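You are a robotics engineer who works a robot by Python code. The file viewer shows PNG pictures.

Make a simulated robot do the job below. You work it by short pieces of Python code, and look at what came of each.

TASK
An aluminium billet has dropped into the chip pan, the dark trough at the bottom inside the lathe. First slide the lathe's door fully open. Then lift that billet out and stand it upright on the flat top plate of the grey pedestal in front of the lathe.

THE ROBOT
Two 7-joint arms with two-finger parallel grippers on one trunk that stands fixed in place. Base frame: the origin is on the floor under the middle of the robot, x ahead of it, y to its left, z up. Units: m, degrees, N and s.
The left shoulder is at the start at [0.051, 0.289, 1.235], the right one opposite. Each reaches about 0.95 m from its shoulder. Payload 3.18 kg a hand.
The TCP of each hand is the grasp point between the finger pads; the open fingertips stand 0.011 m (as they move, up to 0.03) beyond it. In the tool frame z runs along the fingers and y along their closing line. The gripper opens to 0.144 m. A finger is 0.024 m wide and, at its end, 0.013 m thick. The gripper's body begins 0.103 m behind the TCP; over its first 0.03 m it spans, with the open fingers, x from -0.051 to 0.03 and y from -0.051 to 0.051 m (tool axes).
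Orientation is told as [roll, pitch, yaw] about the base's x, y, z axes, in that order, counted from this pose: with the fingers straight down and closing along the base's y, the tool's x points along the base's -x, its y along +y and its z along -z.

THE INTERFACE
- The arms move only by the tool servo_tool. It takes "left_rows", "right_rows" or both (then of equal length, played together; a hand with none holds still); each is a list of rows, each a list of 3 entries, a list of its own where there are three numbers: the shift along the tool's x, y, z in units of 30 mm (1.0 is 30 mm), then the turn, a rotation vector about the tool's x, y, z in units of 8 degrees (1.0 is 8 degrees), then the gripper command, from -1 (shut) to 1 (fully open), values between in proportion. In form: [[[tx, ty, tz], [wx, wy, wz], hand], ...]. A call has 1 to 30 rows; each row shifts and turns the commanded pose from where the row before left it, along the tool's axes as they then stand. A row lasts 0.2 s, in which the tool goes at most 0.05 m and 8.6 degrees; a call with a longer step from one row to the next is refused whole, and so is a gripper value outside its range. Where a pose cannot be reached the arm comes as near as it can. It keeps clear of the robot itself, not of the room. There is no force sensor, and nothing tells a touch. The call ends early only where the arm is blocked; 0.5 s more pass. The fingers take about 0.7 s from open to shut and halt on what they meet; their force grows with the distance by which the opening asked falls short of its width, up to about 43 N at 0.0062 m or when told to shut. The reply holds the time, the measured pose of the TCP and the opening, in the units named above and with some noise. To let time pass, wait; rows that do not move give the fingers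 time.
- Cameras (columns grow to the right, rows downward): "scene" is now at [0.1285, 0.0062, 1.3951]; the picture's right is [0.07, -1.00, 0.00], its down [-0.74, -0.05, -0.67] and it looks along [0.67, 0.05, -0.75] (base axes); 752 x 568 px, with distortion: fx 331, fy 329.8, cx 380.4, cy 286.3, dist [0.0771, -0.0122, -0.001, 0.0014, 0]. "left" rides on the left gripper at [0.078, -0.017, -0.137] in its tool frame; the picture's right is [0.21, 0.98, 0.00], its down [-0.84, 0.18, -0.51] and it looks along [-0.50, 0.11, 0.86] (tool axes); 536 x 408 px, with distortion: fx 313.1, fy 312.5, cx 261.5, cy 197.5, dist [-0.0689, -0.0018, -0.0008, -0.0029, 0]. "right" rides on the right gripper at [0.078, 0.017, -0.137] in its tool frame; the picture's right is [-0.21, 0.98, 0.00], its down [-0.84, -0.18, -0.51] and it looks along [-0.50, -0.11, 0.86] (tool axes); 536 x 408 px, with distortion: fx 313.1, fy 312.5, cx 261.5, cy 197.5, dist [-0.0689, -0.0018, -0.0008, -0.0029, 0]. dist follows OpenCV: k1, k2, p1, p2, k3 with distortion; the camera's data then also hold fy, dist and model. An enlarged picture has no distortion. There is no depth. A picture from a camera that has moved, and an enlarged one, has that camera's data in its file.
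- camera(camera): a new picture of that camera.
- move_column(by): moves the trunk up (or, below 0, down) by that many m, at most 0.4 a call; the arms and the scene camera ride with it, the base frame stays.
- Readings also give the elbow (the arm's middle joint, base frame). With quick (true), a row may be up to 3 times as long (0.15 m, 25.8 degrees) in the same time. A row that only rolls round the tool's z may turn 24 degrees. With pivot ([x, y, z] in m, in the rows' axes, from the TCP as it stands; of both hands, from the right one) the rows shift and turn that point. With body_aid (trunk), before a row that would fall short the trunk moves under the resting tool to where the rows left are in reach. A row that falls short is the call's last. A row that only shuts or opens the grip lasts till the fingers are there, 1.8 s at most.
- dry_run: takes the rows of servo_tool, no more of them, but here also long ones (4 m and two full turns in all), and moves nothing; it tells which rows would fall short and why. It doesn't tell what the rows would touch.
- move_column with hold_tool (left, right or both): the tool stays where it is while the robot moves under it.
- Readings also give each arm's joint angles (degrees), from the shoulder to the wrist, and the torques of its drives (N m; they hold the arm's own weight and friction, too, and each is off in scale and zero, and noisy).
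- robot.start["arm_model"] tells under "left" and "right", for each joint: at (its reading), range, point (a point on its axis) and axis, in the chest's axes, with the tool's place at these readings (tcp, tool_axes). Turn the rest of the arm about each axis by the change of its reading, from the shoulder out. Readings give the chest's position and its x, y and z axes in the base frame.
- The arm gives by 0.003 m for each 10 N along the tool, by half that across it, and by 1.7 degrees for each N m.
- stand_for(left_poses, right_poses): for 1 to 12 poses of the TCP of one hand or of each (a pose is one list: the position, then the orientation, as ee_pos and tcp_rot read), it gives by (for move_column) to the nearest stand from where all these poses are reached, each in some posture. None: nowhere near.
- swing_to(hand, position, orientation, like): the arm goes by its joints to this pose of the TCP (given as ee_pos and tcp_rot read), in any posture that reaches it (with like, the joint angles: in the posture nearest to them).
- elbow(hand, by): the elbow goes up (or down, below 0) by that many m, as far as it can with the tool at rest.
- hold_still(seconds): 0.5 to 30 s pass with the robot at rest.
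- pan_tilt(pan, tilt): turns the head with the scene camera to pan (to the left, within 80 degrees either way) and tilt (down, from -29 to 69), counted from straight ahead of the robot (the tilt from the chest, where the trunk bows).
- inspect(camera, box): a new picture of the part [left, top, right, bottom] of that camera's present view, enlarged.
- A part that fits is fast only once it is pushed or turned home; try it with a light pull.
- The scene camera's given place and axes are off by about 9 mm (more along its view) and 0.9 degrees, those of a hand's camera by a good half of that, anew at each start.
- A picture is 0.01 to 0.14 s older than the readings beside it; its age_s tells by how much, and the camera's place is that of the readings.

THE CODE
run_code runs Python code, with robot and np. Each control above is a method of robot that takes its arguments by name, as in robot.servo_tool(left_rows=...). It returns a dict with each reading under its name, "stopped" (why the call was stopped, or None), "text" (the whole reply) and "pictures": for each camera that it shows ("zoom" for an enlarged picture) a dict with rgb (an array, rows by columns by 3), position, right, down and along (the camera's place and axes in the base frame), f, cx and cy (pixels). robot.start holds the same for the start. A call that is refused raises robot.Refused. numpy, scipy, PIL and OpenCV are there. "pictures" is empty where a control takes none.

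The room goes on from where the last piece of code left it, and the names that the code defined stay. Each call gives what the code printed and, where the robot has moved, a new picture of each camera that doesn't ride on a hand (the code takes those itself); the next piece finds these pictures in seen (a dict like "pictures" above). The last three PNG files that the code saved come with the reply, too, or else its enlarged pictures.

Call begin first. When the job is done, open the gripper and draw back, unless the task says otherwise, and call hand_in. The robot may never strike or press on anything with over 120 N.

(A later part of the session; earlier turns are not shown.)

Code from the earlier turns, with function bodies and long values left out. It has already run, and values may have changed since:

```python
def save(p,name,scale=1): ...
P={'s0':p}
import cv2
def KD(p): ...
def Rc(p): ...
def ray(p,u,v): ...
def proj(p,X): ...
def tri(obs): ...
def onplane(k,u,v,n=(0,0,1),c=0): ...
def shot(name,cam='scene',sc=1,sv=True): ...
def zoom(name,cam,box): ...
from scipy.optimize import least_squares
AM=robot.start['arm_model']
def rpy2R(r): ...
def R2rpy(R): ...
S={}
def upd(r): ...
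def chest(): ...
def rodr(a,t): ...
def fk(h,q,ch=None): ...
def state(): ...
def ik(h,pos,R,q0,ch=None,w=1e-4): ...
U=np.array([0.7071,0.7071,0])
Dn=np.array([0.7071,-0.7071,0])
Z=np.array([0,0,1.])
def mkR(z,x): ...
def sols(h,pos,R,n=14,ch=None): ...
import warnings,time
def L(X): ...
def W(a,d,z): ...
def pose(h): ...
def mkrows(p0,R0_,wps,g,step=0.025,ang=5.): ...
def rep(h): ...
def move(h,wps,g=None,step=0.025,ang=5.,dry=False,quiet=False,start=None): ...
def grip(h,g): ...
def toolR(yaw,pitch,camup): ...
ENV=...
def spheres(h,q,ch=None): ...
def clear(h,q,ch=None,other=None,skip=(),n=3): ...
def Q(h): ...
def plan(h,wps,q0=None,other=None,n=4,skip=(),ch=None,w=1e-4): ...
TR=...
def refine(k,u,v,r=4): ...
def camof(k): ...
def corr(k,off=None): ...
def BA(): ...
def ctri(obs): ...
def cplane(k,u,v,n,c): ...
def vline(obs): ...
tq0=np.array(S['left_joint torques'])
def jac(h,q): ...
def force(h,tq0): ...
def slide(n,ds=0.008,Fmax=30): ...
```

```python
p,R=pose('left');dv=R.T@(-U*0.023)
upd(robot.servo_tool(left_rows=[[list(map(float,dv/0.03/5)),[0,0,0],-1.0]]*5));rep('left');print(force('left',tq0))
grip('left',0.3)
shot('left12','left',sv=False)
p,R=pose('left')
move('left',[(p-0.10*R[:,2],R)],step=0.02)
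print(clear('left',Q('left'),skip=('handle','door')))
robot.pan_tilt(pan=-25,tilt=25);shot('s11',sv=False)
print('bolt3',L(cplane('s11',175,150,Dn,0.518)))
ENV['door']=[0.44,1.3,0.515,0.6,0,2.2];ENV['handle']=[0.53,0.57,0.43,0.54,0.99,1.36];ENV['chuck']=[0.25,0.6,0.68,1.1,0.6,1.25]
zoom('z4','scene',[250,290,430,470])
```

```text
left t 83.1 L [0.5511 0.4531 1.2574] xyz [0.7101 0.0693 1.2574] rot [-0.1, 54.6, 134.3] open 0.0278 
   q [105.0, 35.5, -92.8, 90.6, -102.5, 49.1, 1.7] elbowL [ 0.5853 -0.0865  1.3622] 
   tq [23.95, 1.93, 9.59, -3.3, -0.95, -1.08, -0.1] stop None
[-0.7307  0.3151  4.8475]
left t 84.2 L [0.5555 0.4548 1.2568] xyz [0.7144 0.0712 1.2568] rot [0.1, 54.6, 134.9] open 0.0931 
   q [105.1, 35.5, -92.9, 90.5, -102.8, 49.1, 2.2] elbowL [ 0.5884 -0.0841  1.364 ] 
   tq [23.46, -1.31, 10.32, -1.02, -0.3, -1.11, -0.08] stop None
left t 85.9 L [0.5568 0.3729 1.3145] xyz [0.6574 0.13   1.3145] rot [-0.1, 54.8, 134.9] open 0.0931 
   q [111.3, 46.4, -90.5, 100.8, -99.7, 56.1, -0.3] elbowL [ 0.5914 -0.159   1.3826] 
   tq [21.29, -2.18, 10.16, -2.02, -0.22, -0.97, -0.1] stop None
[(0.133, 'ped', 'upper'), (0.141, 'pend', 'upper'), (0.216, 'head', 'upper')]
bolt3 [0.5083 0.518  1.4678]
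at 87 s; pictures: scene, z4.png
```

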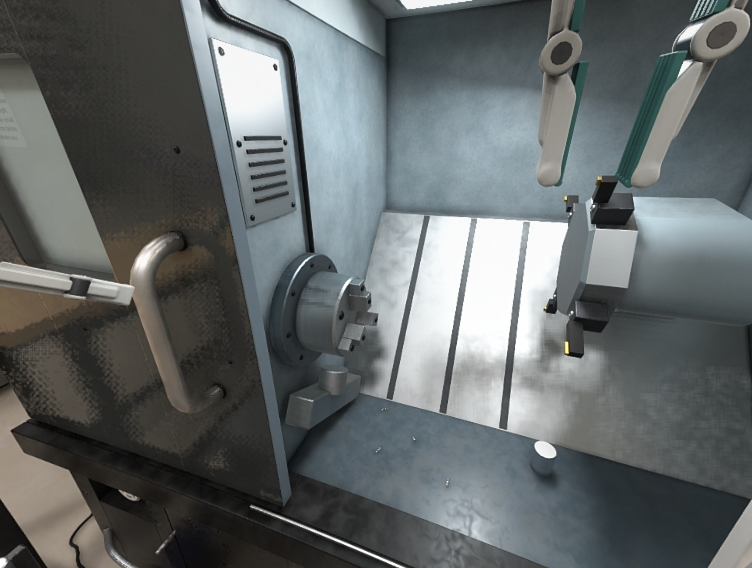

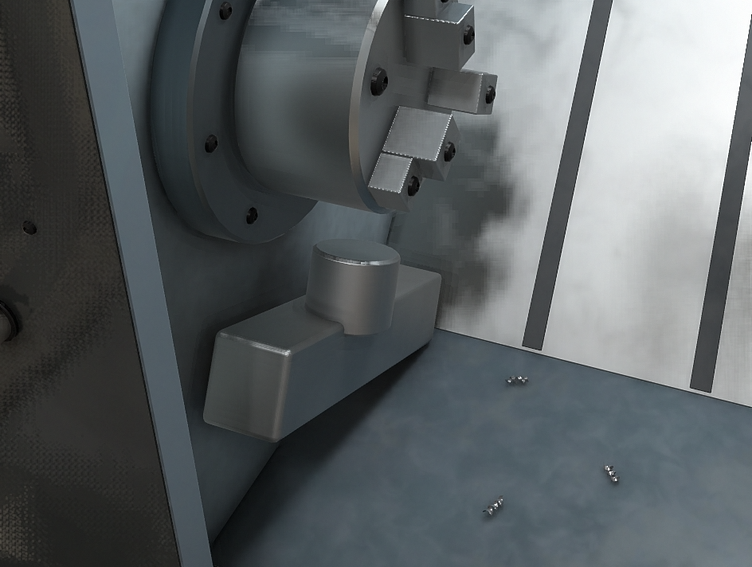

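```python
TR['billet']+= [('left6',354,144),('right4',243,190),('left9',413,169),('left10',462,180),('left11',474,181)]
XX=BA();B=XX['billet']
cz=corr('z1')
for h in (0.06,0.065,0.07,0.075): print(h,proj(cz,[B,B-h*Z,B-h*Z-0.025*Dn,B+0.025*U,B-0.025*U]).ravel())
print('sill inner',L(cplane('s11',400,520,Dn,0.6)),L(ctri([('s11',447,483),('z2',405,335),('left10',383,216),('left11',395,218),('s5',354,353)])[0]))
Rb=toolR(-50,42,True);pb=B-0.028*Z
print('grasp')
for q in sols('right',pb,Rb,n=16): print(np.round(q),np.round(L(fk('right',q)[2][3]),2),clear('right',q,skip=('base',)))
print('place')
pp=W(0.525,0.07,1.167+0.042)
for yaw in (45,60,75):
  for q in sols('right',pp,toolR(yaw,42,True),n=8): print(yaw,np.round(q),np.round(fk('right',q)[2][3],2),clear('right',q,skip=('ped',)))
```

```text
scene [ 0.0013 -0.0102 -0.0044] [0.244  0.2605 0.5596]
left [ 0.0051 -0.0057 -0.0036] [-0.3881 -0.1029 -0.2213]
right [ 0.0037 -0.0058 -0.002 ] [-0.6374  0.5006 -0.5564]
h1 [0.6066 0.1342 1.1693] [0.6 1.2 0.7 0.3 1. ]
h2 [0.4624 0.134  1.1664] [0.2 0.1 0.2 0.8 0.3]
h3 [ 0.4628 -0.0119  1.1659] [0.3 0.1 0.4 0.1 0.9 0.2]
h4 [ 0.6097 -0.012   1.1659] [0.2 0.3 0.4 0.1 1.7 0.8]
bolt [0.1568 0.519  1.0985] [0.5 1.  0.3 0.2 0.5 0.3 0.9]
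bolt2 [0.5355 0.5186 1.0994] [0.4 0.1 0.3 0.3 0.3 0.8 0.1 0.4 0.7 0.8 0.9]
bolt3 [0.1563 0.5184 1.4684] [0.2 0.3 0.3 0.5]
railL [0.5189 0.502  0.7022] [0.5 0.2 0.5 0.9 0.9 0.7 1.  0.9 1.7]
railR [-0.5345  0.4952  0.7133] [0.3 0.3]
bb1 [0.3538 0.2269 0.0465] [0.1 0.8 0.2 0.6 1.  1.2 1.4]
bb2 [ 0.356  -0.1408 -0.0695] [1.4 0.6 0.6]
billet [-0.1221  0.8536  0.7401] [0.5 0.6 0.2 0.1 2.2 0.9 0.  0.3 0.9 0.5 0.4 0.9 0.6 0.2 0.8]
slot [-0.0297  0.9444  0.6813] [0.7 0.1 0.4 0.6 0.8 2.  3.9 1.4 0.8]
tool [-0.1028  0.8073  1.0796] [0.9 0.8 0.7 1.2 1.  0.8 0.3 0.2]
0.06 [367.8484 264.3629 356.9801 353.1702 363.0984 389.9879 315.4326 264.8804
 420.2526 263.8456]
0.065 [367.8484 264.3629 356.1108 360.2735 362.1934 397.1096 315.4326 264.8804
 420.2526 263.8456]
0.07 [367.8484 264.3629 355.2468 367.333  361.2941 404.1867 315.4326 264.8804
 420.2526 263.8456]
0.075 [367.8484 264.3629 354.3882 374.3491 360.4004 411.2194 315.4326 264.8804
 420.2526 263.8456]
sill inner [0.1895 0.6    0.6749] [0.0998 0.7263 0.6737]
grasp
[  9.  53. -36.  76. 163.  58.  79.] [-0.32  0.48  1.06] [(-0.047, 'jamb', 'fore'), (0.115, 'panel', 'elbow'), (0.123, 'back', 'finger')]
[ 30.  -9.  73.  76. 157.  39. -35.] [-0.02  0.35  0.97] [(0.048, 'jamb', 'finger'), (0.123, 'back', 'finger'), (0.144, 'turret', 'hand')]
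[ 64.  -3. 126.  76.  14. -35.  90.] [0.05 0.47 1.1 ] [(0.048, 'jamb', 'finger'), (0.123, 'back', 'finger'), (0.124, 'turret', 'fore')]
[ 11.   3.  41.  76. 152.  46.   2.] [-0.13  0.34  0.93] [(0.048, 'jamb', 'finger'), (0.123, 'back', 'finger'), (0.144, 'turret', 'hand')]
[  7.  52. -33.  76.  13. -58. -72.] [-0.32  0.48  1.05] [(-0.044, 'jamb', 'fore'), (0.115, 'panel', 'elbow'), (0.123, 'back', 'finger')]
[ 64.  -2. 127.  76.  14. -35.  88.] [0.05 0.47 1.11] [(0.048, 'jamb', 'finger'), (0.123, 'back', 'finger'), (0.123, 'turret', 'fore')]
[ 19.  -4.  56.  76. 154.  42. -14.] [-0.07  0.34  0.94] [(0.048, 'jamb', 'finger'), (0.123, 'back', 'finger'), (0.144, 'turret', 'hand')]
[  1.  41. -13.  76.   9. -57. -89.] [-0.31  0.43  1.01] [(-0.009, 'jamb', 'fore'), (0.123, 'back', 'finger'), (0.129, 'panel', 'elbow')]
[  49.   62. -103.   76.   22.  -56.  -38.] [-0.28  0.56  1.15] [(-0.072, 'jamb', 'elbow'), (0.085, 'turret', 'fore'), (0.123, 'back', 'finger')]
[  6.  51. -30.  76.  13. -58. -74.] [-0.32  0.47  1.04] [(-0.04, 'jamb', 'fore'), (0.116, 'panel', 'elbow'), (0.123, 'back', 'finger')]
[ 10.  54. -38.  76.  14. -58. -69.] [-0.32  0.48  1.06] [(-0.05, 'jamb', 'fore'), (0.115, 'panel', 'elbow'), (0.123, 'back', 'finger')]
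[ 42. -10.  92.  76. 163.  36. -59.] [0.03 0.39 1.01] [(0.048, 'jamb', 'finger'), (0.123, 'back', 'finger'), (0.144, 'turret', 'hand')]
[  3.  46. -21.  76. 160.  57.  68.] [-0.32  0.45  1.02] [(-0.024, 'jamb', 'fore'), (0.12, 'panel', 'elbow'), (0.123, 'back', 'finger')]
place
45 [  91.  -22.  -76.   89. -163.   99.   33.] [ 0.38 -0.13  1.3 ] [(0.083, 'pend', 'finger'), (0.131, 'head', 'upper'), (0.247, 'door', 'elbow')]
45 [  90.  -22.  -75.   89.   78. -100.  -86.] [ 0.38 -0.12  1.29] [(0.083, 'pend', 'finger'), (0.131, 'head', 'upper'), (0.247, 'door', 'elbow')]
45 [ 120.  -20.  -96.   89. -128.   67.   61.] [ 0.34 -0.14  1.45] [(0.083, 'pend', 'finger'), (0.088, 'head', 'upper'), (0.251, 'jamb', 'upper')]
45 [ 133.  -22. -105.   89. -113.   52.   70.] [ 0.29 -0.12  1.5 ] [(0.054, 'head', 'upper'), (0.083, 'pend', 'finger'), (0.256, 'jamb', 'upper')]
45 [ 117.  -20.  -93.   89. -132.   71.   58.] [ 0.35 -0.14  1.43] [(0.083, 'pend', 'finger'), (0.095, 'head', 'upper'), (0.25, 'jamb', 'upper')]
45 [ 103.  -20.  -84.   89. -147.   86.   46.] [ 0.37 -0.14  1.36] [(0.083, 'pend', 'finger'), (0.116, 'head', 'upper'), (0.249, 'jamb', 'upper')]
60 [  83.  -18.  -70.   91. -158.   92.   16.] [ 0.39 -0.15  1.25] [(0.083, 'pend', 'finger'), (0.144, 'head', 'upper'), (0.244, 'door', 'elbow')]
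60 [  79.  -20.  -67.   91. -163.   97.   11.] [ 0.38 -0.14  1.23] [(0.083, 'pend', 'finger'), (0.146, 'head', 'upper'), (0.248, 'door', 'elbow')]
75 [  83.  -14.  -69.   88. -141.   81.    1.] [ 0.39 -0.17  1.25] [(0.083, 'pend', 'finger'), (0.15, 'head', 'upper'), (0.234, 'chuck', 'elbow')]
75 [  93.  -11.  -77.   88. -129.   69.   10.] [ 0.4  -0.19  1.3 ] [(0.083, 'pend', 'finger'), (0.145, 'head', 'upper'), (0.228, 'chuck', 'elbow')]
75 [ 102.  -10.  -86.   88.   94.  -57. -132.] [ 0.39 -0.19  1.36] [(0.083, 'pend', 'finger'), (0.138, 'head', 'upper'), (0.231, 'jamb', 'upper')]
75 [  87.  -13.  -72.   88.   87.  -77. -132.] [ 0.4  -0.18  1.27] [(0.083, 'pend', 'finger'), (0.149, 'head', 'upper'), (0.229, 'chuck', 'elbow')]
at 87 s; pictures: none, as the robot has not moved
```

```python
ENV['tray']=[1.0,1.7,-1.5,-0.3,0,1.55]
robot.pan_tilt(pan=65,tilt=10);shot('s12')
p,R=pose('left')
qlp=plan('left',[(W(0.66,0.25,1.42),toolR(-30,38,True)),(W(0.80,-0.02,1.48),toolR(10,40,True)),(W(0.80,-0.2,1.48),toolR(35,45,True))],n=3,other=Q('right'))
```

```text
[116.  51. -91. 100. -99.  63.  -2.] 0.0 el [ 0.59 -0.19  1.39] [(0.076, 'handle', 'finger'), (0.145, 'pend', 'upper'), (0.148, 'ped', 'upper')]
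[121.  54. -91.  98. -99.  69.  -5.] 0.0 el [ 0.58 -0.22  1.41] [(0.111, 'handle', 'finger'), (0.15, 'pend', 'upper'), (0.157, 'ped', 'upper')]
[126.  56. -92.  94. -99.  77.  -8.] 0.0 el [ 0.57 -0.24  1.42] [(0.154, 'handle', 'finger'), (0.154, 'pend', 'upper'), (0.164, 'ped', 'upper')]
-
[ 134.   63.  -95.   97. -108.   87.   -5.] 0.0 el [ 0.56 -0.29  1.41] [(0.157, 'pend', 'upper'), (0.175, 'ped', 'upper'), (0.227, 'head', 'upper')]
[ 141.   68.  -98.   95. -118.   98.   -6.] 0.0 el [ 0.55 -0.32  1.41] [(0.159, 'pend', 'upper'), (0.183, 'ped', 'upper'), (0.231, 'head', 'upper')]
[ 148.   71. -102.   90. -129.  108.   -9.] 0.0 el [ 0.53 -0.35  1.4 ] [(0.162, 'pend', 'upper'), (0.189, 'ped', 'upper'), (0.233, 'head', 'upper')]
-
[ 155.   74. -105.   91. -137.  117.  -11.] 0.0 el [ 0.53 -0.36  1.4 ] [(0.162, 'pend', 'upper'), (0.192, 'ped', 'upper'), (0.207, 'tray', 'finger')]
[ 161.   76. -109.   91. -148.  128.  -15.] 0.0 el [ 0.52 -0.38  1.39] [(0.162, 'pend', 'upper'), (0.178, 'tray', 'finger'), (0.196, 'ped', 'upper')]
[ 169.   78. -114.   89. -159.  138.  -22.] 0.0 el [ 0.51 -0.39  1.38] [(0.163, 'pend', 'upper'), (0.171, 'tray', 'finger'), (0.198, 'ped', 'upper')]
-
at 89 s; pictures: scene, s12.png
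```

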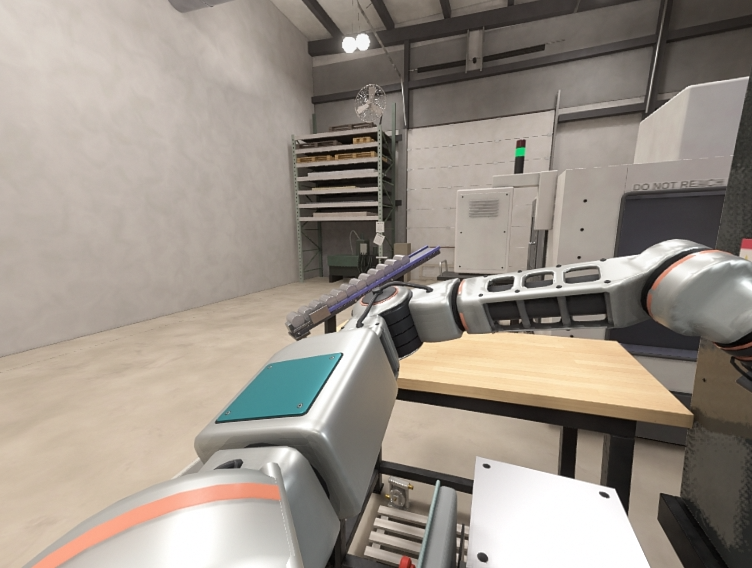

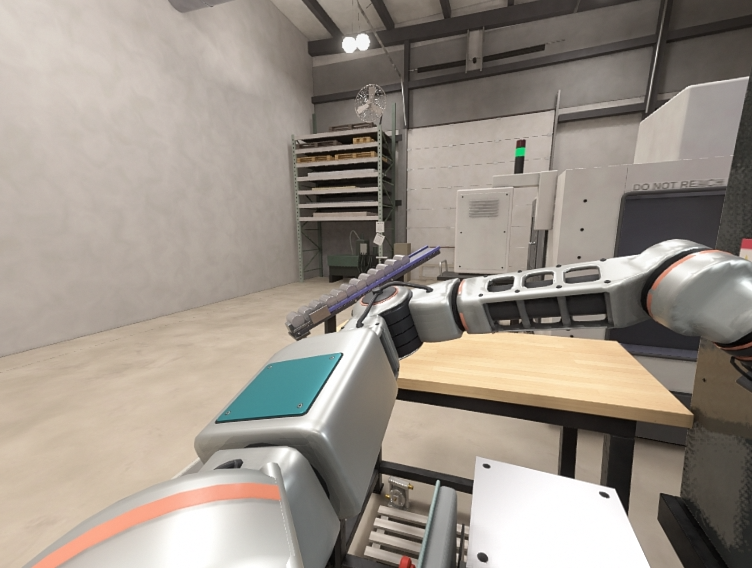

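```python
print('tray',L(ctri([('s12',438,249),('s3',108,208),('s10',118,63)])[0]),'bench corner',L(ctri([('s12',692,415),('s3',356,322),('s10',385,211),('s0',237,106)])[0]))
move('left',[(W(0.66,0.25,1.42),toolR(-30,38,True)),(W(0.82,-0.02,1.50),toolR(10,32,True))],step=0.03)
print(clear('left',Q('left'),other=Q('right')))
qL=Q('left');CL,rL,_=spheres('left',qL)
def mincl(q,ch=None,margin=None):
    C,r,nm=spheres('right',q,ch);Cl=L(C);m=[]
    for k,b in ENV.items():
        lo=np.array(b[0::2]);hi=np.array(b[1::2]);e=np.maximum(lo-Cl,Cl-hi)
        m.append((np.linalg.norm(np.maximum(e,0),axis=1)+np.minimum(e.max(1),0)-r).min())
    cp,cR=chest()
    m.append((np.linalg.norm(C-(cp+np.array([0.03,0,0.19])),axis=1)-r-0.11).min()+0.03)
    Cc=C[3:]-cp;e=np.maximum(np.array([-.15,-.2,-.6])-Cc,Cc-np.array([.12,.2,.08]))
    m.append((np.linalg.norm(np.maximum(e,0),axis=1)+np.minimum(e.max(1),0)-r[3:]).min()+0.03)
    m.append((np.linalg.norm(C[:,None]-CL[None],axis=2)-r[:,None]-rL[None]).min())
    return min(m)
Rb=toolR(-50,45,True)
for pre in [W(-0.05,0.66,0.90),W(-0.02,0.60,0.92)]:
  for q0 in ([5,15,20,100,5,-60,-130],[0,20,0,100,5,-60,-110]):
    q,e=ik('right',pre,Rb,q0);print(np.round(q),round(e,4),L(fk('right',q)[2][3]),clear('right',q),mincl(q))
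```

```text
tray [ 1.8249 -0.2947  1.4249] bench corner [1.3283 0.533  0.9646]
left t 93.6 L [ 0.8212 -0.0204  1.4993] xyz [0.5663 0.5951 1.4993] rot [-0.1, 57.8, -170.5] open 0.0929 
   q [146.0, 73.3, -99.1, 90.6, -128.5, 98.5, -6.4] elbowL [ 0.5346 -0.3512  1.3921] 
   tq [11.77, -15.29, 7.34, -0.7, -0.62, -0.95, 0.01] stop None
[(0.159, 'pend', 'upper'), (0.188, 'ped', 'upper'), (0.229, 'tray', 'finger')]
[  -5.  -10.   21.  132.    4.  -96. -131.] 0.0 [-0.1328  0.2002  0.9222] [(0.096, 'turret', 'cam'), (0.12, 'jamb', 'finger'), (0.184, 'base', 'finger')] 0.006217835108118935
[  -9.    3.   13.  132.   11. -104. -114.] 0.0 [-0.2043  0.2376  0.9203] [(0.096, 'turret', 'cam'), (0.12, 'jamb', 'finger'), (0.184, 'base', 'finger')] 0.08312271898078968
[  -9.  -18.   12.  138.   -6.  -98. -130.] 0.0 [-0.1085  0.146   0.9356] [(0.15, 'jamb', 'finger'), (0.157, 'turret', 'cam'), (0.189, 'chuck', 'finger')] -0.04931048912261529
[ -11.   -7.    6.  138.    1. -107. -116.] 0.0 [-0.1665  0.1843  0.9227] [(0.15, 'jamb', 'finger'), (0.157, 'turret', 'cam'), (0.189, 'chuck', 'finger')] 0.0187097543687674
at 94 s; pictures: scene
```

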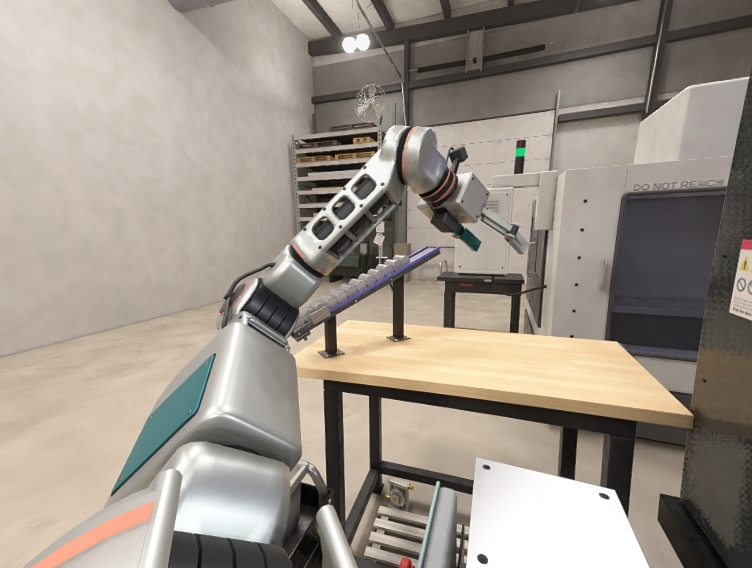

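```python
del ENV['tray'];ENV['bench']=[1.25,2,-1.5,0.55,0,1.5]
def allcl(q):
    C,r,nm=spheres('right',q);Cl=L(C)
    Bx=np.array(list(ENV.values()));lo=Bx[:,0::2][:,None];hi=Bx[:,1::2][:,None]
    e=np.maximum(lo-Cl[None],Cl[None]-hi)
    m=list((np.linalg.norm(np.maximum(e,0),axis=2)+np.minimum(e.max(2),0)-r[None]).min(1))
    cp,cR=chest()
    m.append((np.linalg.norm(C-(cp+np.array([0.03,0,0.19])),axis=1)-r-0.11).min()+0.02)
    Cc=C[3:]-cp;e=np.maximum(np.array([-.15,-.2,-.6])-Cc,Cc-np.array([.12,.2,.08]))
    m.append((np.linalg.norm(np.maximum(e,0),axis=1)+np.minimum(e.max(1),0)-r[3:]).min()+0.05)
    m.append((np.linalg.norm(C[:,None]-CL[None],axis=2)-r[:,None]-rL[None]).min())
    return np.array(m)
pre=W(-0.08,0.72,0.86)
qpre,e=ik('right',pre,Rb,[0,10,18,118,8,-85,-120]);print(qpre,e,allcl(qpre).min(),L(fk('right',qpre)[2][3]))
q0=Q('right');rg=np.array(AM['right']['range'],float)
keys=np.array([q0,[135,15,-95,90,-60,90,-138],[100,8,-80,95,-10,0,-135],[60,5,-50,110,30,-70,-130],[25,5,-10,120,20,-90,-120],qpre])
N=20;tt=np.linspace(0,len(keys)-1,N+1);path=np.array([np.interp(tt,np.arange(len(keys)),keys[:,j]) for j in range(7)]).T
from scipy.sparse import lil_matrix
nc=len(allcl(q0))
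def f(x):
    Pq=np.vstack([q0,x.reshape(-1,7),qpre]);r=[]
    for i in range(1,N): r.append(np.r_[np.maximum(0.12-allcl(Pq[i]),0)*6,np.radians(Pq[i+1]-2*Pq[i]+Pq[i-1])*np.array([2,2,2,2,1,1,.5]),np.radians(Pq[i+1]-Pq[i-1])*0.15])
    return np.concatenate(r)
m=nc+14;sp=lil_matrix(((N-1)*m,(N-1)*7))
for i in range(N-1): sp[i*m:(i+1)*m,max(0,i-1)*7:min(N-1,i+2)*7]=1
t=time.time()
s=least_squares(f,path[1:-1].ravel(),jac_sparsity=sp,bounds=(np.tile(rg[:,0]+3,N-1),np.tile(rg[:,1]-3,N-1)),max_nfev=30,x_scale=57.)
path=np.vstack([q0,s.x.reshape(-1,7),qpre]);print(time.time()-t)
for q in path:
    a=fk('right',q);print(np.round(q),np.round(L(a[0]),2),'el',np.round(L(a[2][3]),2),round(allcl(q).min(),3),clear('right',q,other=qL,n=2))
```

```text
[  -7.1806    6.1858   20.6037  120.2065   12.428   -91.6655 -121.3687] 1.1164494153403067e-06 0.045664480088105586 [-0.2143  0.2637  0.9223]
7.315462112426758
[ 167.   38. -104.   98.  -98.  159. -139.] [0.02 0.36 1.49] el [-0.25  0.44  1.58] 0.033 [(0.033, 'jamb', 'elbow'), (0.135, 'head', 'cam')]
[ 149.   26.  -99.   99.  -92.  138. -137.] [0.14 0.35 1.41] el [-0.13  0.46  1.57] 0.093 [(0.093, 'jamb', 'elbow'), (0.099, 'head', 'cam')]
[ 134.   18.  -94.  100.  -85.  119. -136.] [0.22 0.3  1.31] el [-0.04  0.48  1.53] 0.119 [(0.099, 'head', 'cam'), (0.151, 'jamb', 'upper')]
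[ 119.   13.  -89.  101.  -79.  101. -134.] [0.27 0.22 1.24] el [0.02 0.5  1.46] 0.129 [(0.109, 'head', 'cam'), (0.139, 'ped', 'finger')]
[ 105.   10.  -84.  103.  -72.   83. -133.] [0.29 0.13 1.21] el [0.06 0.51 1.38] 0.13 [(0.116, 'head', 'cam'), (0.13, 'ped', 'finger')]
[  92.   10.  -79.  105.  -64.   67. -132.] [0.3  0.07 1.23] el [0.07 0.52 1.3 ] 0.135 [(0.12, 'head', 'cam'), (0.135, 'ped', 'hand')]
[  80.   10.  -74.  108.  -56.   51. -131.] [0.31 0.04 1.27] el [0.06 0.52 1.23] 0.12 [(0.123, 'head', 'cam'), (0.129, 'ped', 'hand')]
[  69.   12.  -69.  112.  -48.   37. -130.] [0.33 0.06 1.32] el [0.04 0.51 1.16] 0.118 [(0.129, 'head', 'cam'), (0.131, 'ped', 'hand')]
[  58.   13.  -64.  116.  -39.   24. -128.] [0.34 0.09 1.35] el [0.02 0.5  1.1 ] 0.132 [(0.137, 'head', 'cam'), (0.139, 'ped', 'hand')]
[  48.   15.  -59.  121.  -30.   13. -127.] [0.34 0.14 1.36] el [-0.02  0.48  1.06] 0.152 [(0.152, 'ped', 'hand'), (0.153, 'head', 'cam')]
[  38.   16.  -54.  126.  -21.    2. -125.] [0.35 0.2  1.35] el [-0.05  0.46  1.02] 0.151 [(0.151, 'jamb', 'upper'), (0.161, 'pend', 'hand')]
[  29.   18.  -49.  131.  -12.   -9. -124.] [0.35 0.25 1.33] el [-0.09  0.44  0.99] 0.139 [(0.139, 'jamb', 'elbow'), (0.161, 'pend', 'hand')]
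[  21.   19.  -44.  134.   -3.  -19. -123.] [0.34 0.3  1.29] el [-0.13  0.41  0.96] 0.121 [(0.121, 'jamb', 'elbow'), (0.142, 'door', 'finger')]
[  13.   20.  -38.  137.    4.  -29. -123.] [0.34 0.35 1.23] el [-0.17  0.39  0.95] 0.115 [(0.115, 'jamb', 'elbow'), (0.116, 'door', 'finger')]
[   6.   20.  -32.  138.   10.  -40. -123.] [0.32 0.4  1.16] el [-0.2   0.36  0.94] 0.114 [(0.116, 'door', 'finger'), (0.12, 'jamb', 'elbow')]
[  -0.   20.  -26.  137.   15.  -51. -124.] [0.3  0.45 1.08] el [-0.23  0.34  0.94] 0.115 [(0.129, 'pend', 'finger'), (0.139, 'jamb', 'elbow')]
[  -6.   18.  -20.  135.   19.  -61. -125.] [0.26 0.49 1.01] el [-0.24  0.31  0.93] 0.117 [(0.119, 'chuck', 'finger'), (0.146, 'door', 'finger')]
[ -10.   15.  -13.  133.   21.  -70. -127.] [0.21 0.54 0.94] el [-0.25  0.28  0.93] 0.116 [(0.116, 'chuck', 'finger'), (0.162, 'door', 'finger')]
[ -11.   12.   -4.  129.   20.  -78. -128.] [0.14 0.6  0.89] el [-0.24  0.26  0.93] 0.116 [(0.116, 'chuck', 'finger'), (0.164, 'base', 'finger')]
[ -10.    9.    7.  125.   17.  -85. -126.] [0.04 0.66 0.87] el [-0.23  0.26  0.92] 0.108 [(0.108, 'turret', 'cam'), (0.118, 'chuck', 'finger')]
[  -7.    6.   21.  120.   12.  -92. -121.] [-0.08  0.72  0.86] el [-0.21  0.26  0.92] 0.046 [(0.046, 'turret', 'cam'), (0.09, 'jamb', 'finger')]
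at 94 s; pictures: none, as the robot has not moved
```

```python
def swing(h,q):
    p,R,_=fk(h,q)
    r=upd(robot.swing_to(hand=h,position=[float(x) for x in p],orientation=[float(x) for x in R2rpy(R)],like=[float(x) for x in q]))
    print(S['time_s'],np.round(Q(h)),'dev',np.round(np.abs(Q(h)-q).max(),1),np.round(L(pose(h)[0]),3),clear(h,Q(h),other=Q('left' if h=='right' else 'right'),n=2),r['stopped'],S['chest position'])
    return np.abs(Q(h)-q).max()<8 and not r['stopped']
robot.pan_tilt(pan=0,tilt=30)
for i in (1,2,4,6):
    if not swing('right',path[i]): break
```

```text
96.9 [ 149.   26.  -99.   99.  -92.  139. -137.] dev 0.5 [0.138 0.353 1.41 ] [(0.095, 'jamb', 'elbow'), (0.099, 'head', 'cam')] None [0.0316, 0.0006, 1.284]
98.4 [ 133.   18.  -94.   99.  -86.  120. -136.] dev 0.5 [0.221 0.303 1.312] [(0.1, 'head', 'cam'), (0.152, 'jamb', 'upper')] None [0.0315, 0.0006, 1.284]
100.3 [ 104.   10.  -83.  103.  -73.   85. -133.] dev 1.8 [0.286 0.135 1.216] [(0.116, 'head', 'cam'), (0.129, 'ped', 'finger')] None [0.0316, 0.0007, 1.2835]
102.0 [  81.   11.  -75.  108.  -54.   50. -133.] dev 1.9 [0.312 0.045 1.274] [(0.127, 'head', 'cam'), (0.128, 'ped', 'hand')] None [0.0307, 0.0007, 1.2898]
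at 102 s; pictures: scene
```

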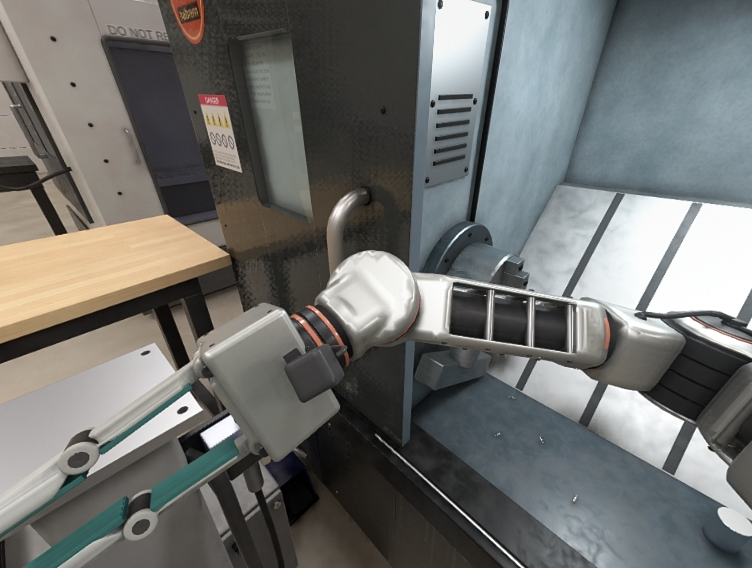

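```python
for i in (8,12,14,16,18):
    if not swing('right',path[i]): break
robot.pan_tilt(pan=-35,tilt=42)
shot('right6','right')
```

```text
Traceback (most recent call last):
  File "code28", line 3, in <module>
    if not swing('right',path[i]): break
           ~~~~~^^^^^^^^^^^^^^^^^
  File "code27", line 4, in swing
    r=upd(robot.swing_to(hand=h,position=[float(x) for x in p],orientation=[float(x) for x in R2rpy(R)],like=[float(x) for x in q]))
          ~~~~~~~~~~~~~~^^^^^^^^^^^^^^^^^^^^^^^^^^^^^^^^^^^^^^^^^^^^^^^^^^^^^^^^^^^^^^^^^^^^^^^^^^^^^^^^^^^^^^^^^^^^^^^^^^^^^^^^^^^
Refused: it found no way there; nothing moved
at 102 s; pictures: scene
```

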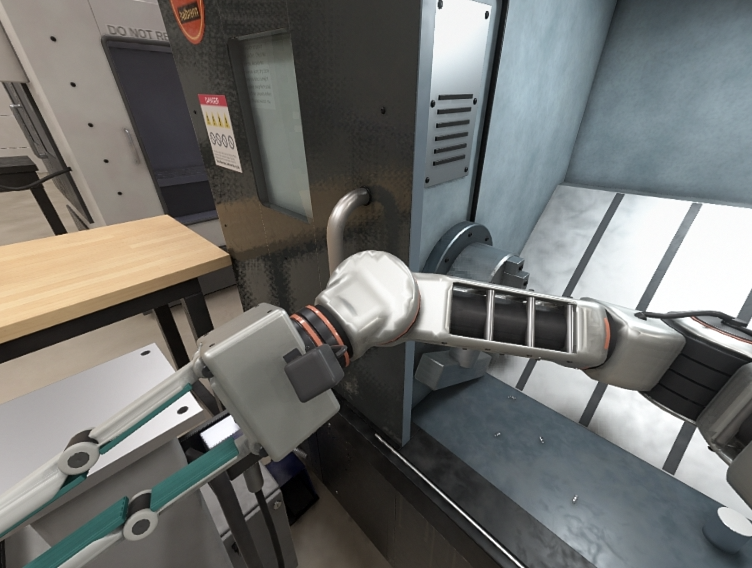

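```python
def tryswing(h,q):
    try: return swing(h,q)
    except robot.Refused as e: print('refused',np.round(q),e);return None
for i in (7,8,9):
    p,R,_=fk('right',path[i]);print(i,R2rpy(R));move('right',[(p,R)],dry=True)
ok=tryswing('right',path[7])
```

```text
7 [98.0634 27.4402 36.2797]
every row is in reach
8 [117.5893  34.5955  39.1731]
every row is in reach
9 [137.1102  42.3173  44.882 ]
every row is in reach
105.5 [ 107.   13. -106.  112. -119.  -43.   -3.] dev 127.1 [0.327 0.055 1.322] [(0.128, 'head', 'cam'), (0.136, 'ped', 'hand')] None [0.0304, -0.0007, 1.2882]
at 105 s; pictures: scene
```

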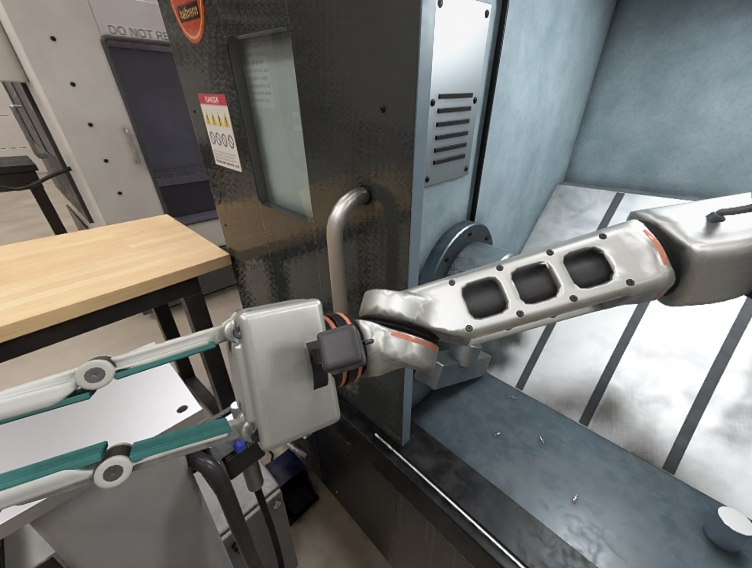

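```python
def optpath(q0,q1,N=14,keys=None,j6max=-38,cl=0.12):
    keys=np.array([q0,q1] if keys is None else keys);tt=np.linspace(0,len(keys)-1,N+1);path=np.array([np.interp(tt,np.arange(len(keys)),keys[:,j]) for j in range(7)]).T
    def f(x):
        Pq=np.vstack([q0,x.reshape(-1,7),q1]);r=[]
        for i in range(1,N): r.append(np.r_[np.maximum(cl-allcl(Pq[i]),0)*6,np.radians(Pq[i+1]-2*Pq[i]+Pq[i-1])*np.array([2,2,2,2,1,1,.5]),np.radians(Pq[i+1]-Pq[i-1])*0.15])
        return np.concatenate(r)
    m=len(allcl(q0))+14;sp=lil_matrix(((N-1)*m,(N-1)*7))
    for i in range(N-1): sp[i*m:(i+1)*m,max(0,i-1)*7:min(N-1,i+2)*7]=1
    hi=rg[:,1]-8;hi[5]=j6max;lo=rg[:,0]+8
    s=least_squares(f,np.clip(path[1:-1],lo+.1,hi-.1).ravel(),jac_sparsity=sp,bounds=(np.tile(lo,N-1),np.tile(hi,N-1)),max_nfev=30,x_scale=57.)
    path=np.vstack([q0,s.x.reshape(-1,7),q1])
    for q in path:
        a=fk('right',q);print(np.round(q),np.round(L(a[0]),2),'z',np.round(L(a[1][:,2]),1),'el',np.round(L(a[2][3]),2),round(allcl(q).min(),3),clear('right',q,other=qL,n=2))
    return path
qpre2,e=ik('right',W(0.02,0.66,0.87),toolR(-42,45,True),[-8,10,7,125,17,-85,-126]);print(qpre2,e)
path=optpath(Q('right'),qpre2)
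```

```text
[  -6.8528    1.5162    6.8644  123.7076    5.809   -94.8801 -118.699 ] 1.9468445781162433e-06
[ 107.   13. -106.  112. -119.  -43.   -3.] [0.33 0.06 1.32] z [ 0.2 -1.   0.1] el [0.04 0.53 1.38] 0.118 [(0.128, 'head', 'cam'), (0.136, 'ped', 'hand')]
[  94.   16.  -98.  114. -105.  -53.  -18.] [0.31 0.09 1.39] z [ 0.2 -0.8  0.5] el [0.03 0.54 1.31] 0.116 [(0.127, 'head', 'cam'), (0.151, 'turret', 'elbow')]
[ 82.  18. -90. 117. -92. -63. -31.] [0.3  0.15 1.44] z [ 0.2 -0.6  0.8] el [0.02 0.55 1.24] 0.143 [(0.133, 'head', 'cam'), (0.143, 'turret', 'elbow')]
[ 70.  19. -83. 121. -79. -72. -42.] [0.29 0.24 1.46] z [ 0.3 -0.2  0.9] el [0.   0.54 1.17] 0.145 [(0.145, 'turret', 'elbow'), (0.147, 'head', 'cam')]
[ 58.  20. -75. 124. -67. -81. -53.] [0.29 0.33 1.44] z [0.3 0.2 0.9] el [-0.02  0.52  1.11] 0.149 [(0.149, 'jamb', 'upper'), (0.158, 'turret', 'elbow')]
[ 47.  20. -67. 128. -55. -90. -63.] [0.27 0.42 1.39] z [0.4 0.5 0.8] el [-0.05  0.5   1.06] 0.138 [(0.138, 'jamb', 'upper'), (0.182, 'turret', 'elbow')]
[ 37.  20. -59. 130. -44. -97. -73.] [0.26 0.49 1.32] z [0.4 0.7 0.6] el [-0.08  0.47  1.02] 0.129 [(0.129, 'door', 'finger'), (0.132, 'jamb', 'upper')]
[  27.   20.  -52.  132.  -32. -102.  -83.] [0.24 0.53 1.23] z [0.4 0.9 0.3] el [-0.12  0.44  0.98] 0.116 [(0.116, 'door', 'finger'), (0.119, 'chuck', 'finger')]
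[  18.   20.  -44.  133.  -20. -106.  -93.] [0.22 0.56 1.15] z [ 0.4  0.9 -0. ] el [-0.15  0.4   0.96] 0.114 [(0.114, 'jamb', 'elbow'), (0.119, 'chuck', 'finger')]
[  11.   19.  -37.  133.   -9. -107. -103.] [0.2  0.58 1.06] z [ 0.4  0.9 -0.3] el [-0.18  0.38  0.95] 0.114 [(0.119, 'chuck', 'finger'), (0.12, 'jamb', 'elbow')]
[   4.   18.  -29.  132.    0. -108. -111.] [0.16 0.58 0.99] z [ 0.3  0.8 -0.5] el [-0.2   0.35  0.94] 0.112 [(0.115, 'chuck', 'finger'), (0.136, 'jamb', 'elbow')]
[  -1.   16.  -21.  130.    6. -107. -117.] [0.13 0.59 0.94] z [ 0.2  0.8 -0.6] el [-0.22  0.32  0.93] 0.114 [(0.116, 'chuck', 'finger'), (0.161, 'jamb', 'elbow')]
[  -5.   12.  -12.  128.    7. -105. -120.] [0.09 0.61 0.91] z [ 0.1  0.7 -0.7] el [-0.22  0.29  0.93] 0.115 [(0.115, 'chuck', 'finger'), (0.155, 'turret', 'finger')]
[  -6.    7.   -3.  126.    7. -101. -120.] [0.05 0.64 0.89] z [ 0.1  0.7 -0.7] el [-0.21  0.26  0.93] 0.118 [(0.118, 'chuck', 'finger'), (0.156, 'turret', 'cam')]
[  -7.    2.    7.  124.    6.  -95. -119.] [0.02 0.66 0.87] z [ 0.   0.7 -0.7] el [-0.19  0.24  0.92] 0.092 [(0.111, 'turret', 'cam'), (0.138, 'chuck', 'finger')]
at 105 s; pictures: none, as the robot has not moved
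```

```python
def follow(path,idx,h='right',minc=0.06,step=0.03,ang=6):
    for i in idx:
        q=path[i];p,R,pts=fk(h,q)
        r=move(h,[(p,R)],quiet=True,step=step,ang=ang)
        err=np.linalg.norm(pose(h)[0]-p)
        dz=pts[3][2]-S[h+'_elbow'][2]
        q1=Q(h)
        if abs(dz)>0.015 and err<0.01: upd(robot.elbow(hand=h,by=float(dz)))
        c=clear(h,Q(h),other=Q('left'),n=2)
        print(i,S['time_s'],np.round(q1),'dz',round(dz,3),np.round(Q(h)),'dev',np.round(np.abs(Q(h)-q).max()),'err',round(err,3),np.round(L(S[h+'_elbow']),2),c,S[h+'_opening'],r['stopped'])
        if err>0.01 or r['stopped'] or c[0][0]<minc or np.abs(Q(h)-q).max()>25: print(r['text']);return False
    return True
follow(path,range(1,8))
```

```text
1 107.7 [  90.   17.  -94.  114. -111.  -48.  -16.] dz 0.025 [  94.   16.  -98.  114. -106.  -52.  -17.] dev 1.0 err 0.002 [0.03 0.54 1.31] [(0.127, 'head', 'cam'), (0.15, 'turret', 'elbow')] 0.0287 None
2 110.1 [ 79.  18. -88. 118. -94. -59. -31.] dz 0.016 [ 81.  18. -90. 118. -92. -62. -31.] dev 1.0 err 0.002 [0.02 0.55 1.23] [(0.132, 'head', 'cam'), (0.144, 'turret', 'elbow')] 0.0287 None
3 111.4 [ 69.  19. -81. 121. -80. -71. -42.] dz 0.002 [ 69.  19. -81. 121. -80. -71. -42.] dev 2.0 err 0.003 [0.   0.54 1.17] [(0.146, 'head', 'cam'), (0.146, 'turret', 'elbow')] 0.0287 None
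4 112.7 [ 56.  20. -74. 124. -69. -79. -53.] dz 0.009 [ 56.  20. -74. 124. -69. -79. -53.] dev 2.0 err 0.002 [-0.03  0.52  1.1 ] [(0.149, 'jamb', 'upper'), (0.164, 'turret', 'elbow')] 0.0287 None
5 114.1 [ 46.  20. -66. 127. -57. -88. -64.] dz 0.007 [ 46.  20. -66. 127. -57. -88. -64.] dev 1.0 err 0.003 [-0.05  0.49  1.05] [(0.14, 'jamb', 'upper'), (0.187, 'door', 'finger')] 0.0287 None
6 115.5 [ 36.  19. -58. 130. -44. -96. -74.] dz 0.009 [ 36.  19. -58. 130. -44. -96. -74.] dev 1.0 err 0.003 [-0.08  0.46  1.01] [(0.131, 'door', 'finger'), (0.138, 'jamb', 'upper')] 0.0287 None
7 116.9 [  27.   21.  -52.  133.  -31. -103.  -84.] dz 0.001 [  27.   21.  -52.  133.  -31. -103.  -84.] dev 1.0 err 0.005 [-0.12  0.44  0.98] [(0.116, 'jamb', 'elbow'), (0.12, 'chuck', 'finger')] 0.0287 None
at 117 s; pictures: scene
```

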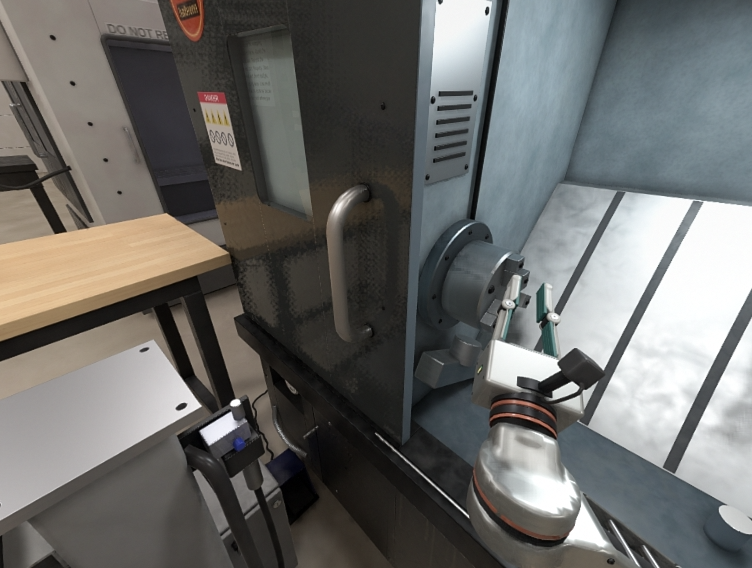

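```python
robot.pan_tilt(pan=-40,tilt=45)
follow(path,range(8,15))
rep('right')
shot('right6','right')
```

```text
8 119.7 [  20.   21.  -46.  132.  -18. -108.  -90.] dz -0.006 [  20.   21.  -46.  132.  -18. -108.  -90.] dev 3.0 err 0.005 [-0.15  0.41  0.97] [(0.105, 'jamb', 'elbow'), (0.116, 'chuck', 'finger')] 0.0287 None
9 121.0 [  14.   23.  -41.  132.   -4. -112.  -96.] dz -0.012 [  14.   23.  -41.  132.   -4. -112.  -96.] dev 6.0 err 0.002 [-0.18  0.4   0.96] [(0.099, 'jamb', 'elbow'), (0.12, 'chuck', 'finger')] 0.0287 None
10 122.2 [   8.   25.  -35.  132.    7. -114. -100.] dz -0.015 [   8.   25.  -35.  132.    7. -114. -100.] dev 10.0 err 0.001 [-0.21  0.39  0.95] [(0.095, 'jamb', 'elbow'), (0.117, 'chuck', 'finger')] 0.0287 None
11 124.4 [   4.   26.  -29.  130.   14. -115. -102.] dz -0.023 [  -1.   18.  -22.  130.    7. -109. -114.] dev 3.0 err 0.002 [-0.22  0.33  0.93] [(0.118, 'chuck', 'finger'), (0.15, 'jamb', 'elbow')] 0.0287 None
12 125.3 [  -3.   18.  -16.  128.   12. -109. -112.] dz -0.008 [  -3.   18.  -16.  128.   12. -109. -112.] dev 8.0 err 0.001 [-0.23  0.32  0.93] [(0.117, 'chuck', 'finger'), (0.156, 'jamb', 'elbow')] 0.0287 None
13 126.3 [  -6.   16.   -9.  126.   13. -106. -108.] dz -0.009 [  -6.   16.   -9.  126.   13. -106. -108.] dev 12.0 err 0.002 [-0.24  0.3   0.93] [(0.12, 'chuck', 'finger'), (0.158, 'base', 'finger')] 0.0287 None
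14 127.5 [  -7.   15.   -2.  124.   13. -102. -102.] dz -0.013 [  -7.   15.   -2.  124.   13. -102. -102.] dev 17.0 err 0.001 [-0.24  0.29  0.93] [(0.115, 'turret', 'cam'), (0.136, 'chuck', 'finger')] 0.0287 None
right t 127.5 L [0.0206 0.6592 0.8664] xyz [ 0.4807 -0.4515  0.8664] rot [0.3, 45.1, 138.2] open 0.0287 
   q [-7.4, 15.0, -1.9, 123.7, 13.3, -102.1, -101.6] elbowL [-0.2442  0.2946  0.9322] 
   tq [11.17, 6.54, 1.67, 11.79, -0.32, 0.39, -0.04] stop None
at 127 s; pictures: scene, right6.png
```

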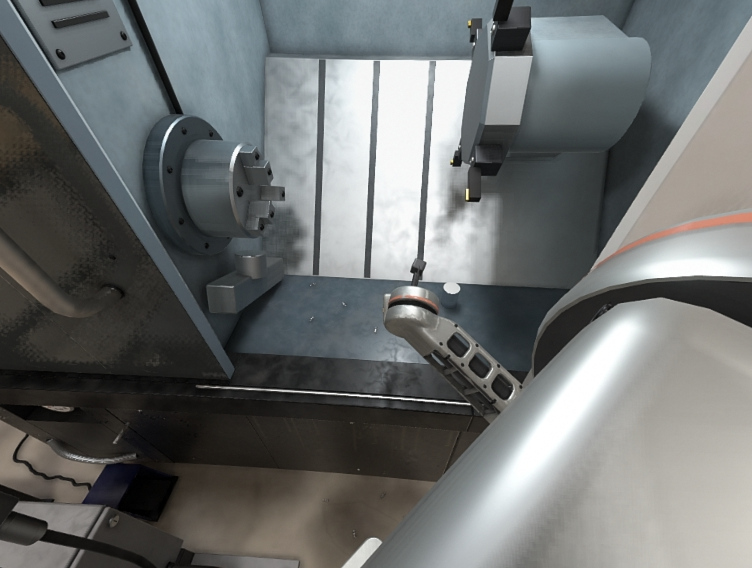

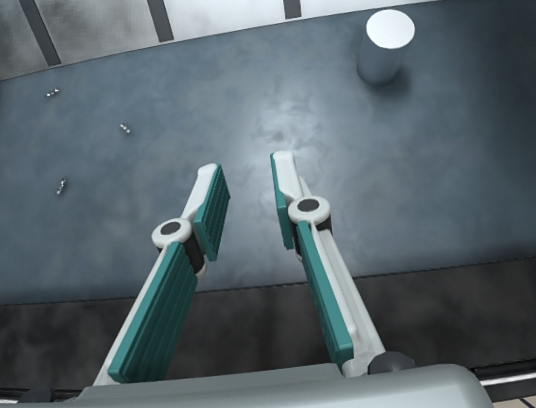

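```python
print('pred',proj(corr('right6'),[B,B-0.068*Z]))
ENV['jamb']=[-1.5,-0.27,0.53,0.64,0,2.2];ENV['rwall']=[-1.5,-0.38,0.53,1.4,0,2.2];ENV['base']=[-1.5,1.3,0.45,0.56,0,0.71];ENV['pan']=[-1,1,0.5,1.2,0,0.675]
Rb=toolR(-58,45,True);pb=B-0.028*Z
plan('right',[(pb-0.10*Rb[:,2],Rb),(pb,Rb)],n=3)
move('right',[(W(-0.03,0.72,0.83),toolR(-52,45,True))],g=0.6)
shot('right7','right')
print(clear('right',Q('right')))
```

```text
pred [[392.8707  29.9086]
 [378.8968  69.7742]]
[  -8.   19.    3.  117.   13.  -96. -100.] 0.0 el [-0.26  0.31  0.94] [(0.077, 'turret', 'cam'), (0.125, 'jamb', 'fore'), (0.147, 'pan', 'finger')]
[ -7.  22.   6. 108.  13. -90. -98.] 0.0 el [-0.27  0.33  0.95] [(0.066, 'turret', 'cam'), (0.091, 'jamb', 'fore'), (0.119, 'pan', 'finger')]
[ -5.  25.   8.  98.  12. -83. -97.] 0.0 el [-0.28  0.35  0.95] [(0.06, 'jamb', 'fore'), (0.081, 'turret', 'cam'), (0.092, 'pan', 'finger')]
-
[ -3.  26.   7.  91.  10. -77. -97.] 0.0 el [-0.27  0.37  0.96] [(0.051, 'jamb', 'fore'), (0.068, 'pan', 'finger'), (0.105, 'turret', 'cam')]
[  0.  28.   5.  83.   8. -71. -98.] 0.0 el [-0.27  0.38  0.96] [(0.042, 'jamb', 'fore'), (0.045, 'pan', 'finger'), (0.118, 'turret', 'hand')]
[  4.  29.   2.  73.   6. -64. -99.] 0.0 el [-0.26  0.4   0.97] [(0.021, 'pan', 'finger'), (0.031, 'jamb', 'fore'), (0.112, 'back', 'finger')]
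-
right t 128.9 L [-0.0293  0.7195  0.8292] xyz [ 0.4881 -0.5295  0.8292] rot [-0.2, 44.9, 127.9] open 0.1154 
   q [-5.3, 17.9, 3.4, 112.5, 11.7, -96.2, -97.2] elbowL [-0.2504  0.3187  0.9396] 
   tq [12.82, 8.99, 2.21, 12.85, -0.31, 0.36, -0.14] stop None
[(0.067, 'turret', 'cam'), (0.123, 'jamb', 'fore'), (0.138, 'pan', 'finger')]
at 129 s; pictures: scene, right7.png
```

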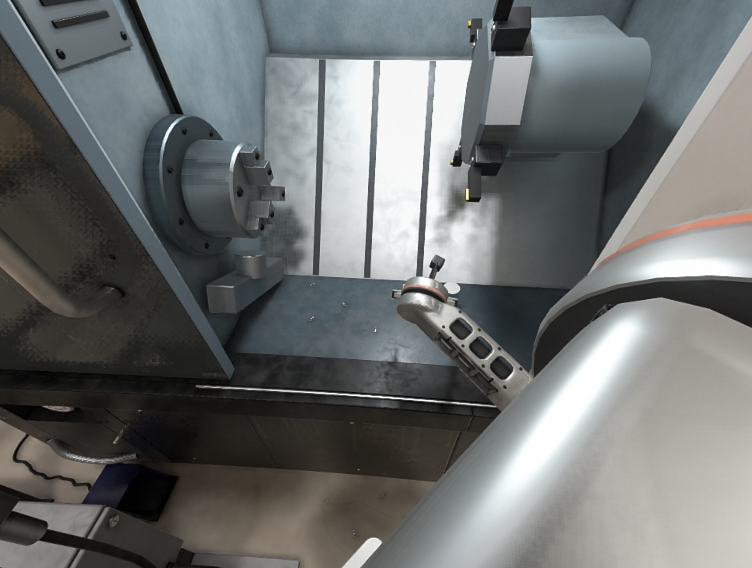

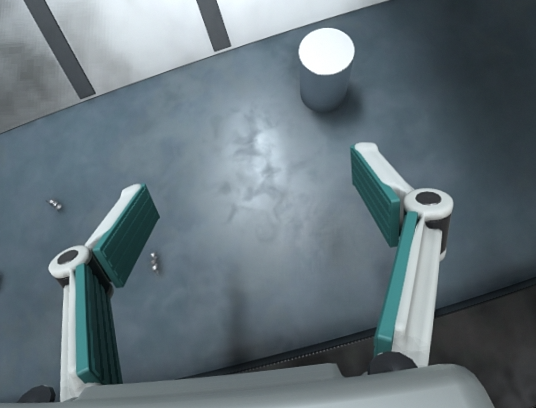

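```python
upd(robot.elbow(hand='right',by=-0.012));rep('right')
move('right',[(pb-0.095*Rb[:,2],Rb)])
print(clear('right',Q('right')))
if L(S['right_elbow'])[0]<-0.22:
    upd(robot.elbow(hand='right',by=-0.012));rep('right');print(clear('right',Q('right')))
shot('right8','right')
def blob(k,X):
    u,v=proj(corr(k),X)[0];g=P[k]['rgb'].astype(float).mean(2)
    th=0.5*(g[int(v),int(u)]+150);m=(g>th).astype(np.uint8);n,lab=cv2.connectedComponents(m);mm=(lab==lab[int(v),int(u)]).astype(np.uint8)
    c=max(cv2.findContours(mm,cv2.RETR_EXTERNAL,cv2.CHAIN_APPROX_NONE)[0],key=len)[:,0].astype(float)
    return cv2.fitEllipse(c.astype(np.float32)),c
for k in('right6','right7','right8'):
    e,c=blob(k,B);print(k,e,proj(corr(k),B)[0]);TR['billet'].append((k,e[0][0],e[0][1]))
TR['slot']+=[('right6',293,17),('right7',223,48)]
XX=BA();B=XX['billet']
for k in('right6','right7','right8'):
    e,c=blob(k,B);X=np.array([cplane(k,u,v,Z,B[2]) for u,v in c[::3]]);ce=X.mean(0)
    s=least_squares(lambda x:np.linalg.norm(X[:,:2]-x[:2],axis=1)-x[2],np.r_[ce[:2],.025]).x;print(k,L(np.r_[s[:2],B[2]]),2*s[2])
```

```text
right t 129.8 L [-0.0295  0.7199  0.829 ] xyz [ 0.4882 -0.5299  0.829 ] rot [-0.2, 44.9, 128.0] open 0.1154 
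   q [-4.8, 12.6, 7.4, 112.5, 8.4, -93.6, -104.0] elbowL [-0.2265  0.2971  0.9297] 
   tq [14.0, 7.57, 1.37, 12.68, -0.34, 0.44, -0.13] stop None
right t 131.3 L [-0.1061  0.7862  0.7811] xyz [ 0.4809 -0.631   0.7811] rot [0.1, 44.7, 122.0] open 0.1154 
   q [-4.2, 19.9, 12.4, 97.9, 8.8, -81.2, -103.2] elbowL [-0.2557  0.3354  0.9445] 
   tq [13.26, 11.32, 2.53, 12.28, -0.38, 0.44, -0.07] stop None
[(0.072, 'jamb', 'fore'), (0.084, 'turret', 'cam'), (0.088, 'pan', 'finger')]
right t 132.2 L [-0.1063  0.7862  0.7809] xyz [ 0.4808 -0.6311  0.7809] rot [0.1, 44.7, 122.1] open 0.1154 
   q [-2.7, 14.7, 17.2, 98.0, 5.9, -79.4, -110.0] elbowL [-0.2312  0.3204  0.933 ] 
   tq [14.86, 9.88, 1.69, 13.2, -0.29, 0.5, -0.12] stop None
[(0.084, 'turret', 'cam'), (0.087, 'jamb', 'fore'), (0.089, 'pan', 'finger')]
right6 ((389.9927978515625, 28.5108642578125), (37.597084045410156, 46.975162506103516), 95.25667572021484) [392.8707  29.9086]
right7 ((326.07855224609375, 50.755592346191406), (45.57178497314453, 54.26723098754883), 85.29824829101562) [330.2488  53.3914]
right8 ((244.32196044921875, 114.83268737792969), (61.92189407348633, 69.37156677246094), 66.09329223632812) [247.0549 120.1487]
scene [ 0.0008 -0.0104 -0.0042] [0.2249 0.2575 0.5351]
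left [ 0.0059 -0.0052 -0.0036] [-0.3418 -0.18   -0.2762]
right [ 0.0062 -0.0031 -0.0027] [-0.4952  0.387  -0.5632]
h1 [0.6071 0.1337 1.169 ] [0.6 1.2 0.7 0.3 1. ]
h2 [0.4626 0.1336 1.1663] [0.1 0.2 0.1 0.7 0.4]
h3 [ 0.4628 -0.0122  1.166 ] [0.2 0.1 0.6 0.2 0.8 0.3]
h4 [ 0.6098 -0.0123  1.1658] [0.2 0.3 0.6 0.2 1.7 0.7]
bolt [0.1577 0.52   1.0976] [0.5 1.  0.4 1.  0.4 0.4 1. ]
bolt2 [0.5362 0.5186 1.0991] [0.4 0.1 0.2 0.8 0.3 1.  0.1 0.4 0.7 0.7 0.8]
bolt3 [0.1582 0.5221 1.4685] [0.3 0.3 0.2 0.3]
railL [0.5198 0.5022 0.7013] [0.5 0.2 0.5 0.8 1.  0.7 1.3 1.  2.1]
railR [-0.541   0.4976  0.7049] [0.4 0.4]
bb1 [0.3549 0.2274 0.0397] [0.3 0.6 0.3 0.7 1.  1.2 1.5]
bb2 [ 0.3573 -0.1395 -0.0673] [1.2 0.5 0.6]
billet [-0.1226  0.8567  0.7371] [0.5 0.5 0.1 0.3 1.4 1.  0.2 0.5 0.9 0.6 0.5 1.2 0.4 0.3 1.1 0.5 1.  0.6]
slot [-0.029   0.9461  0.6795] [0.6 0.1 0.3 0.8 1.  2.3 3.6 1.2 0.8 0.6 0.3]
tool [-0.1028  0.8105  1.0778] [0.9 0.8 0.5 1.2 1.2 0.8 0.4 0.2]
right6 [-0.1226  0.8567  0.7371] 0.0487856398303784
right7 [-0.1219  0.8578  0.7371] 0.0491253780373314
right8 [-0.1229  0.8578  0.7371] 0.049079822108597446
at 132 s; pictures: scene, right8.png
```

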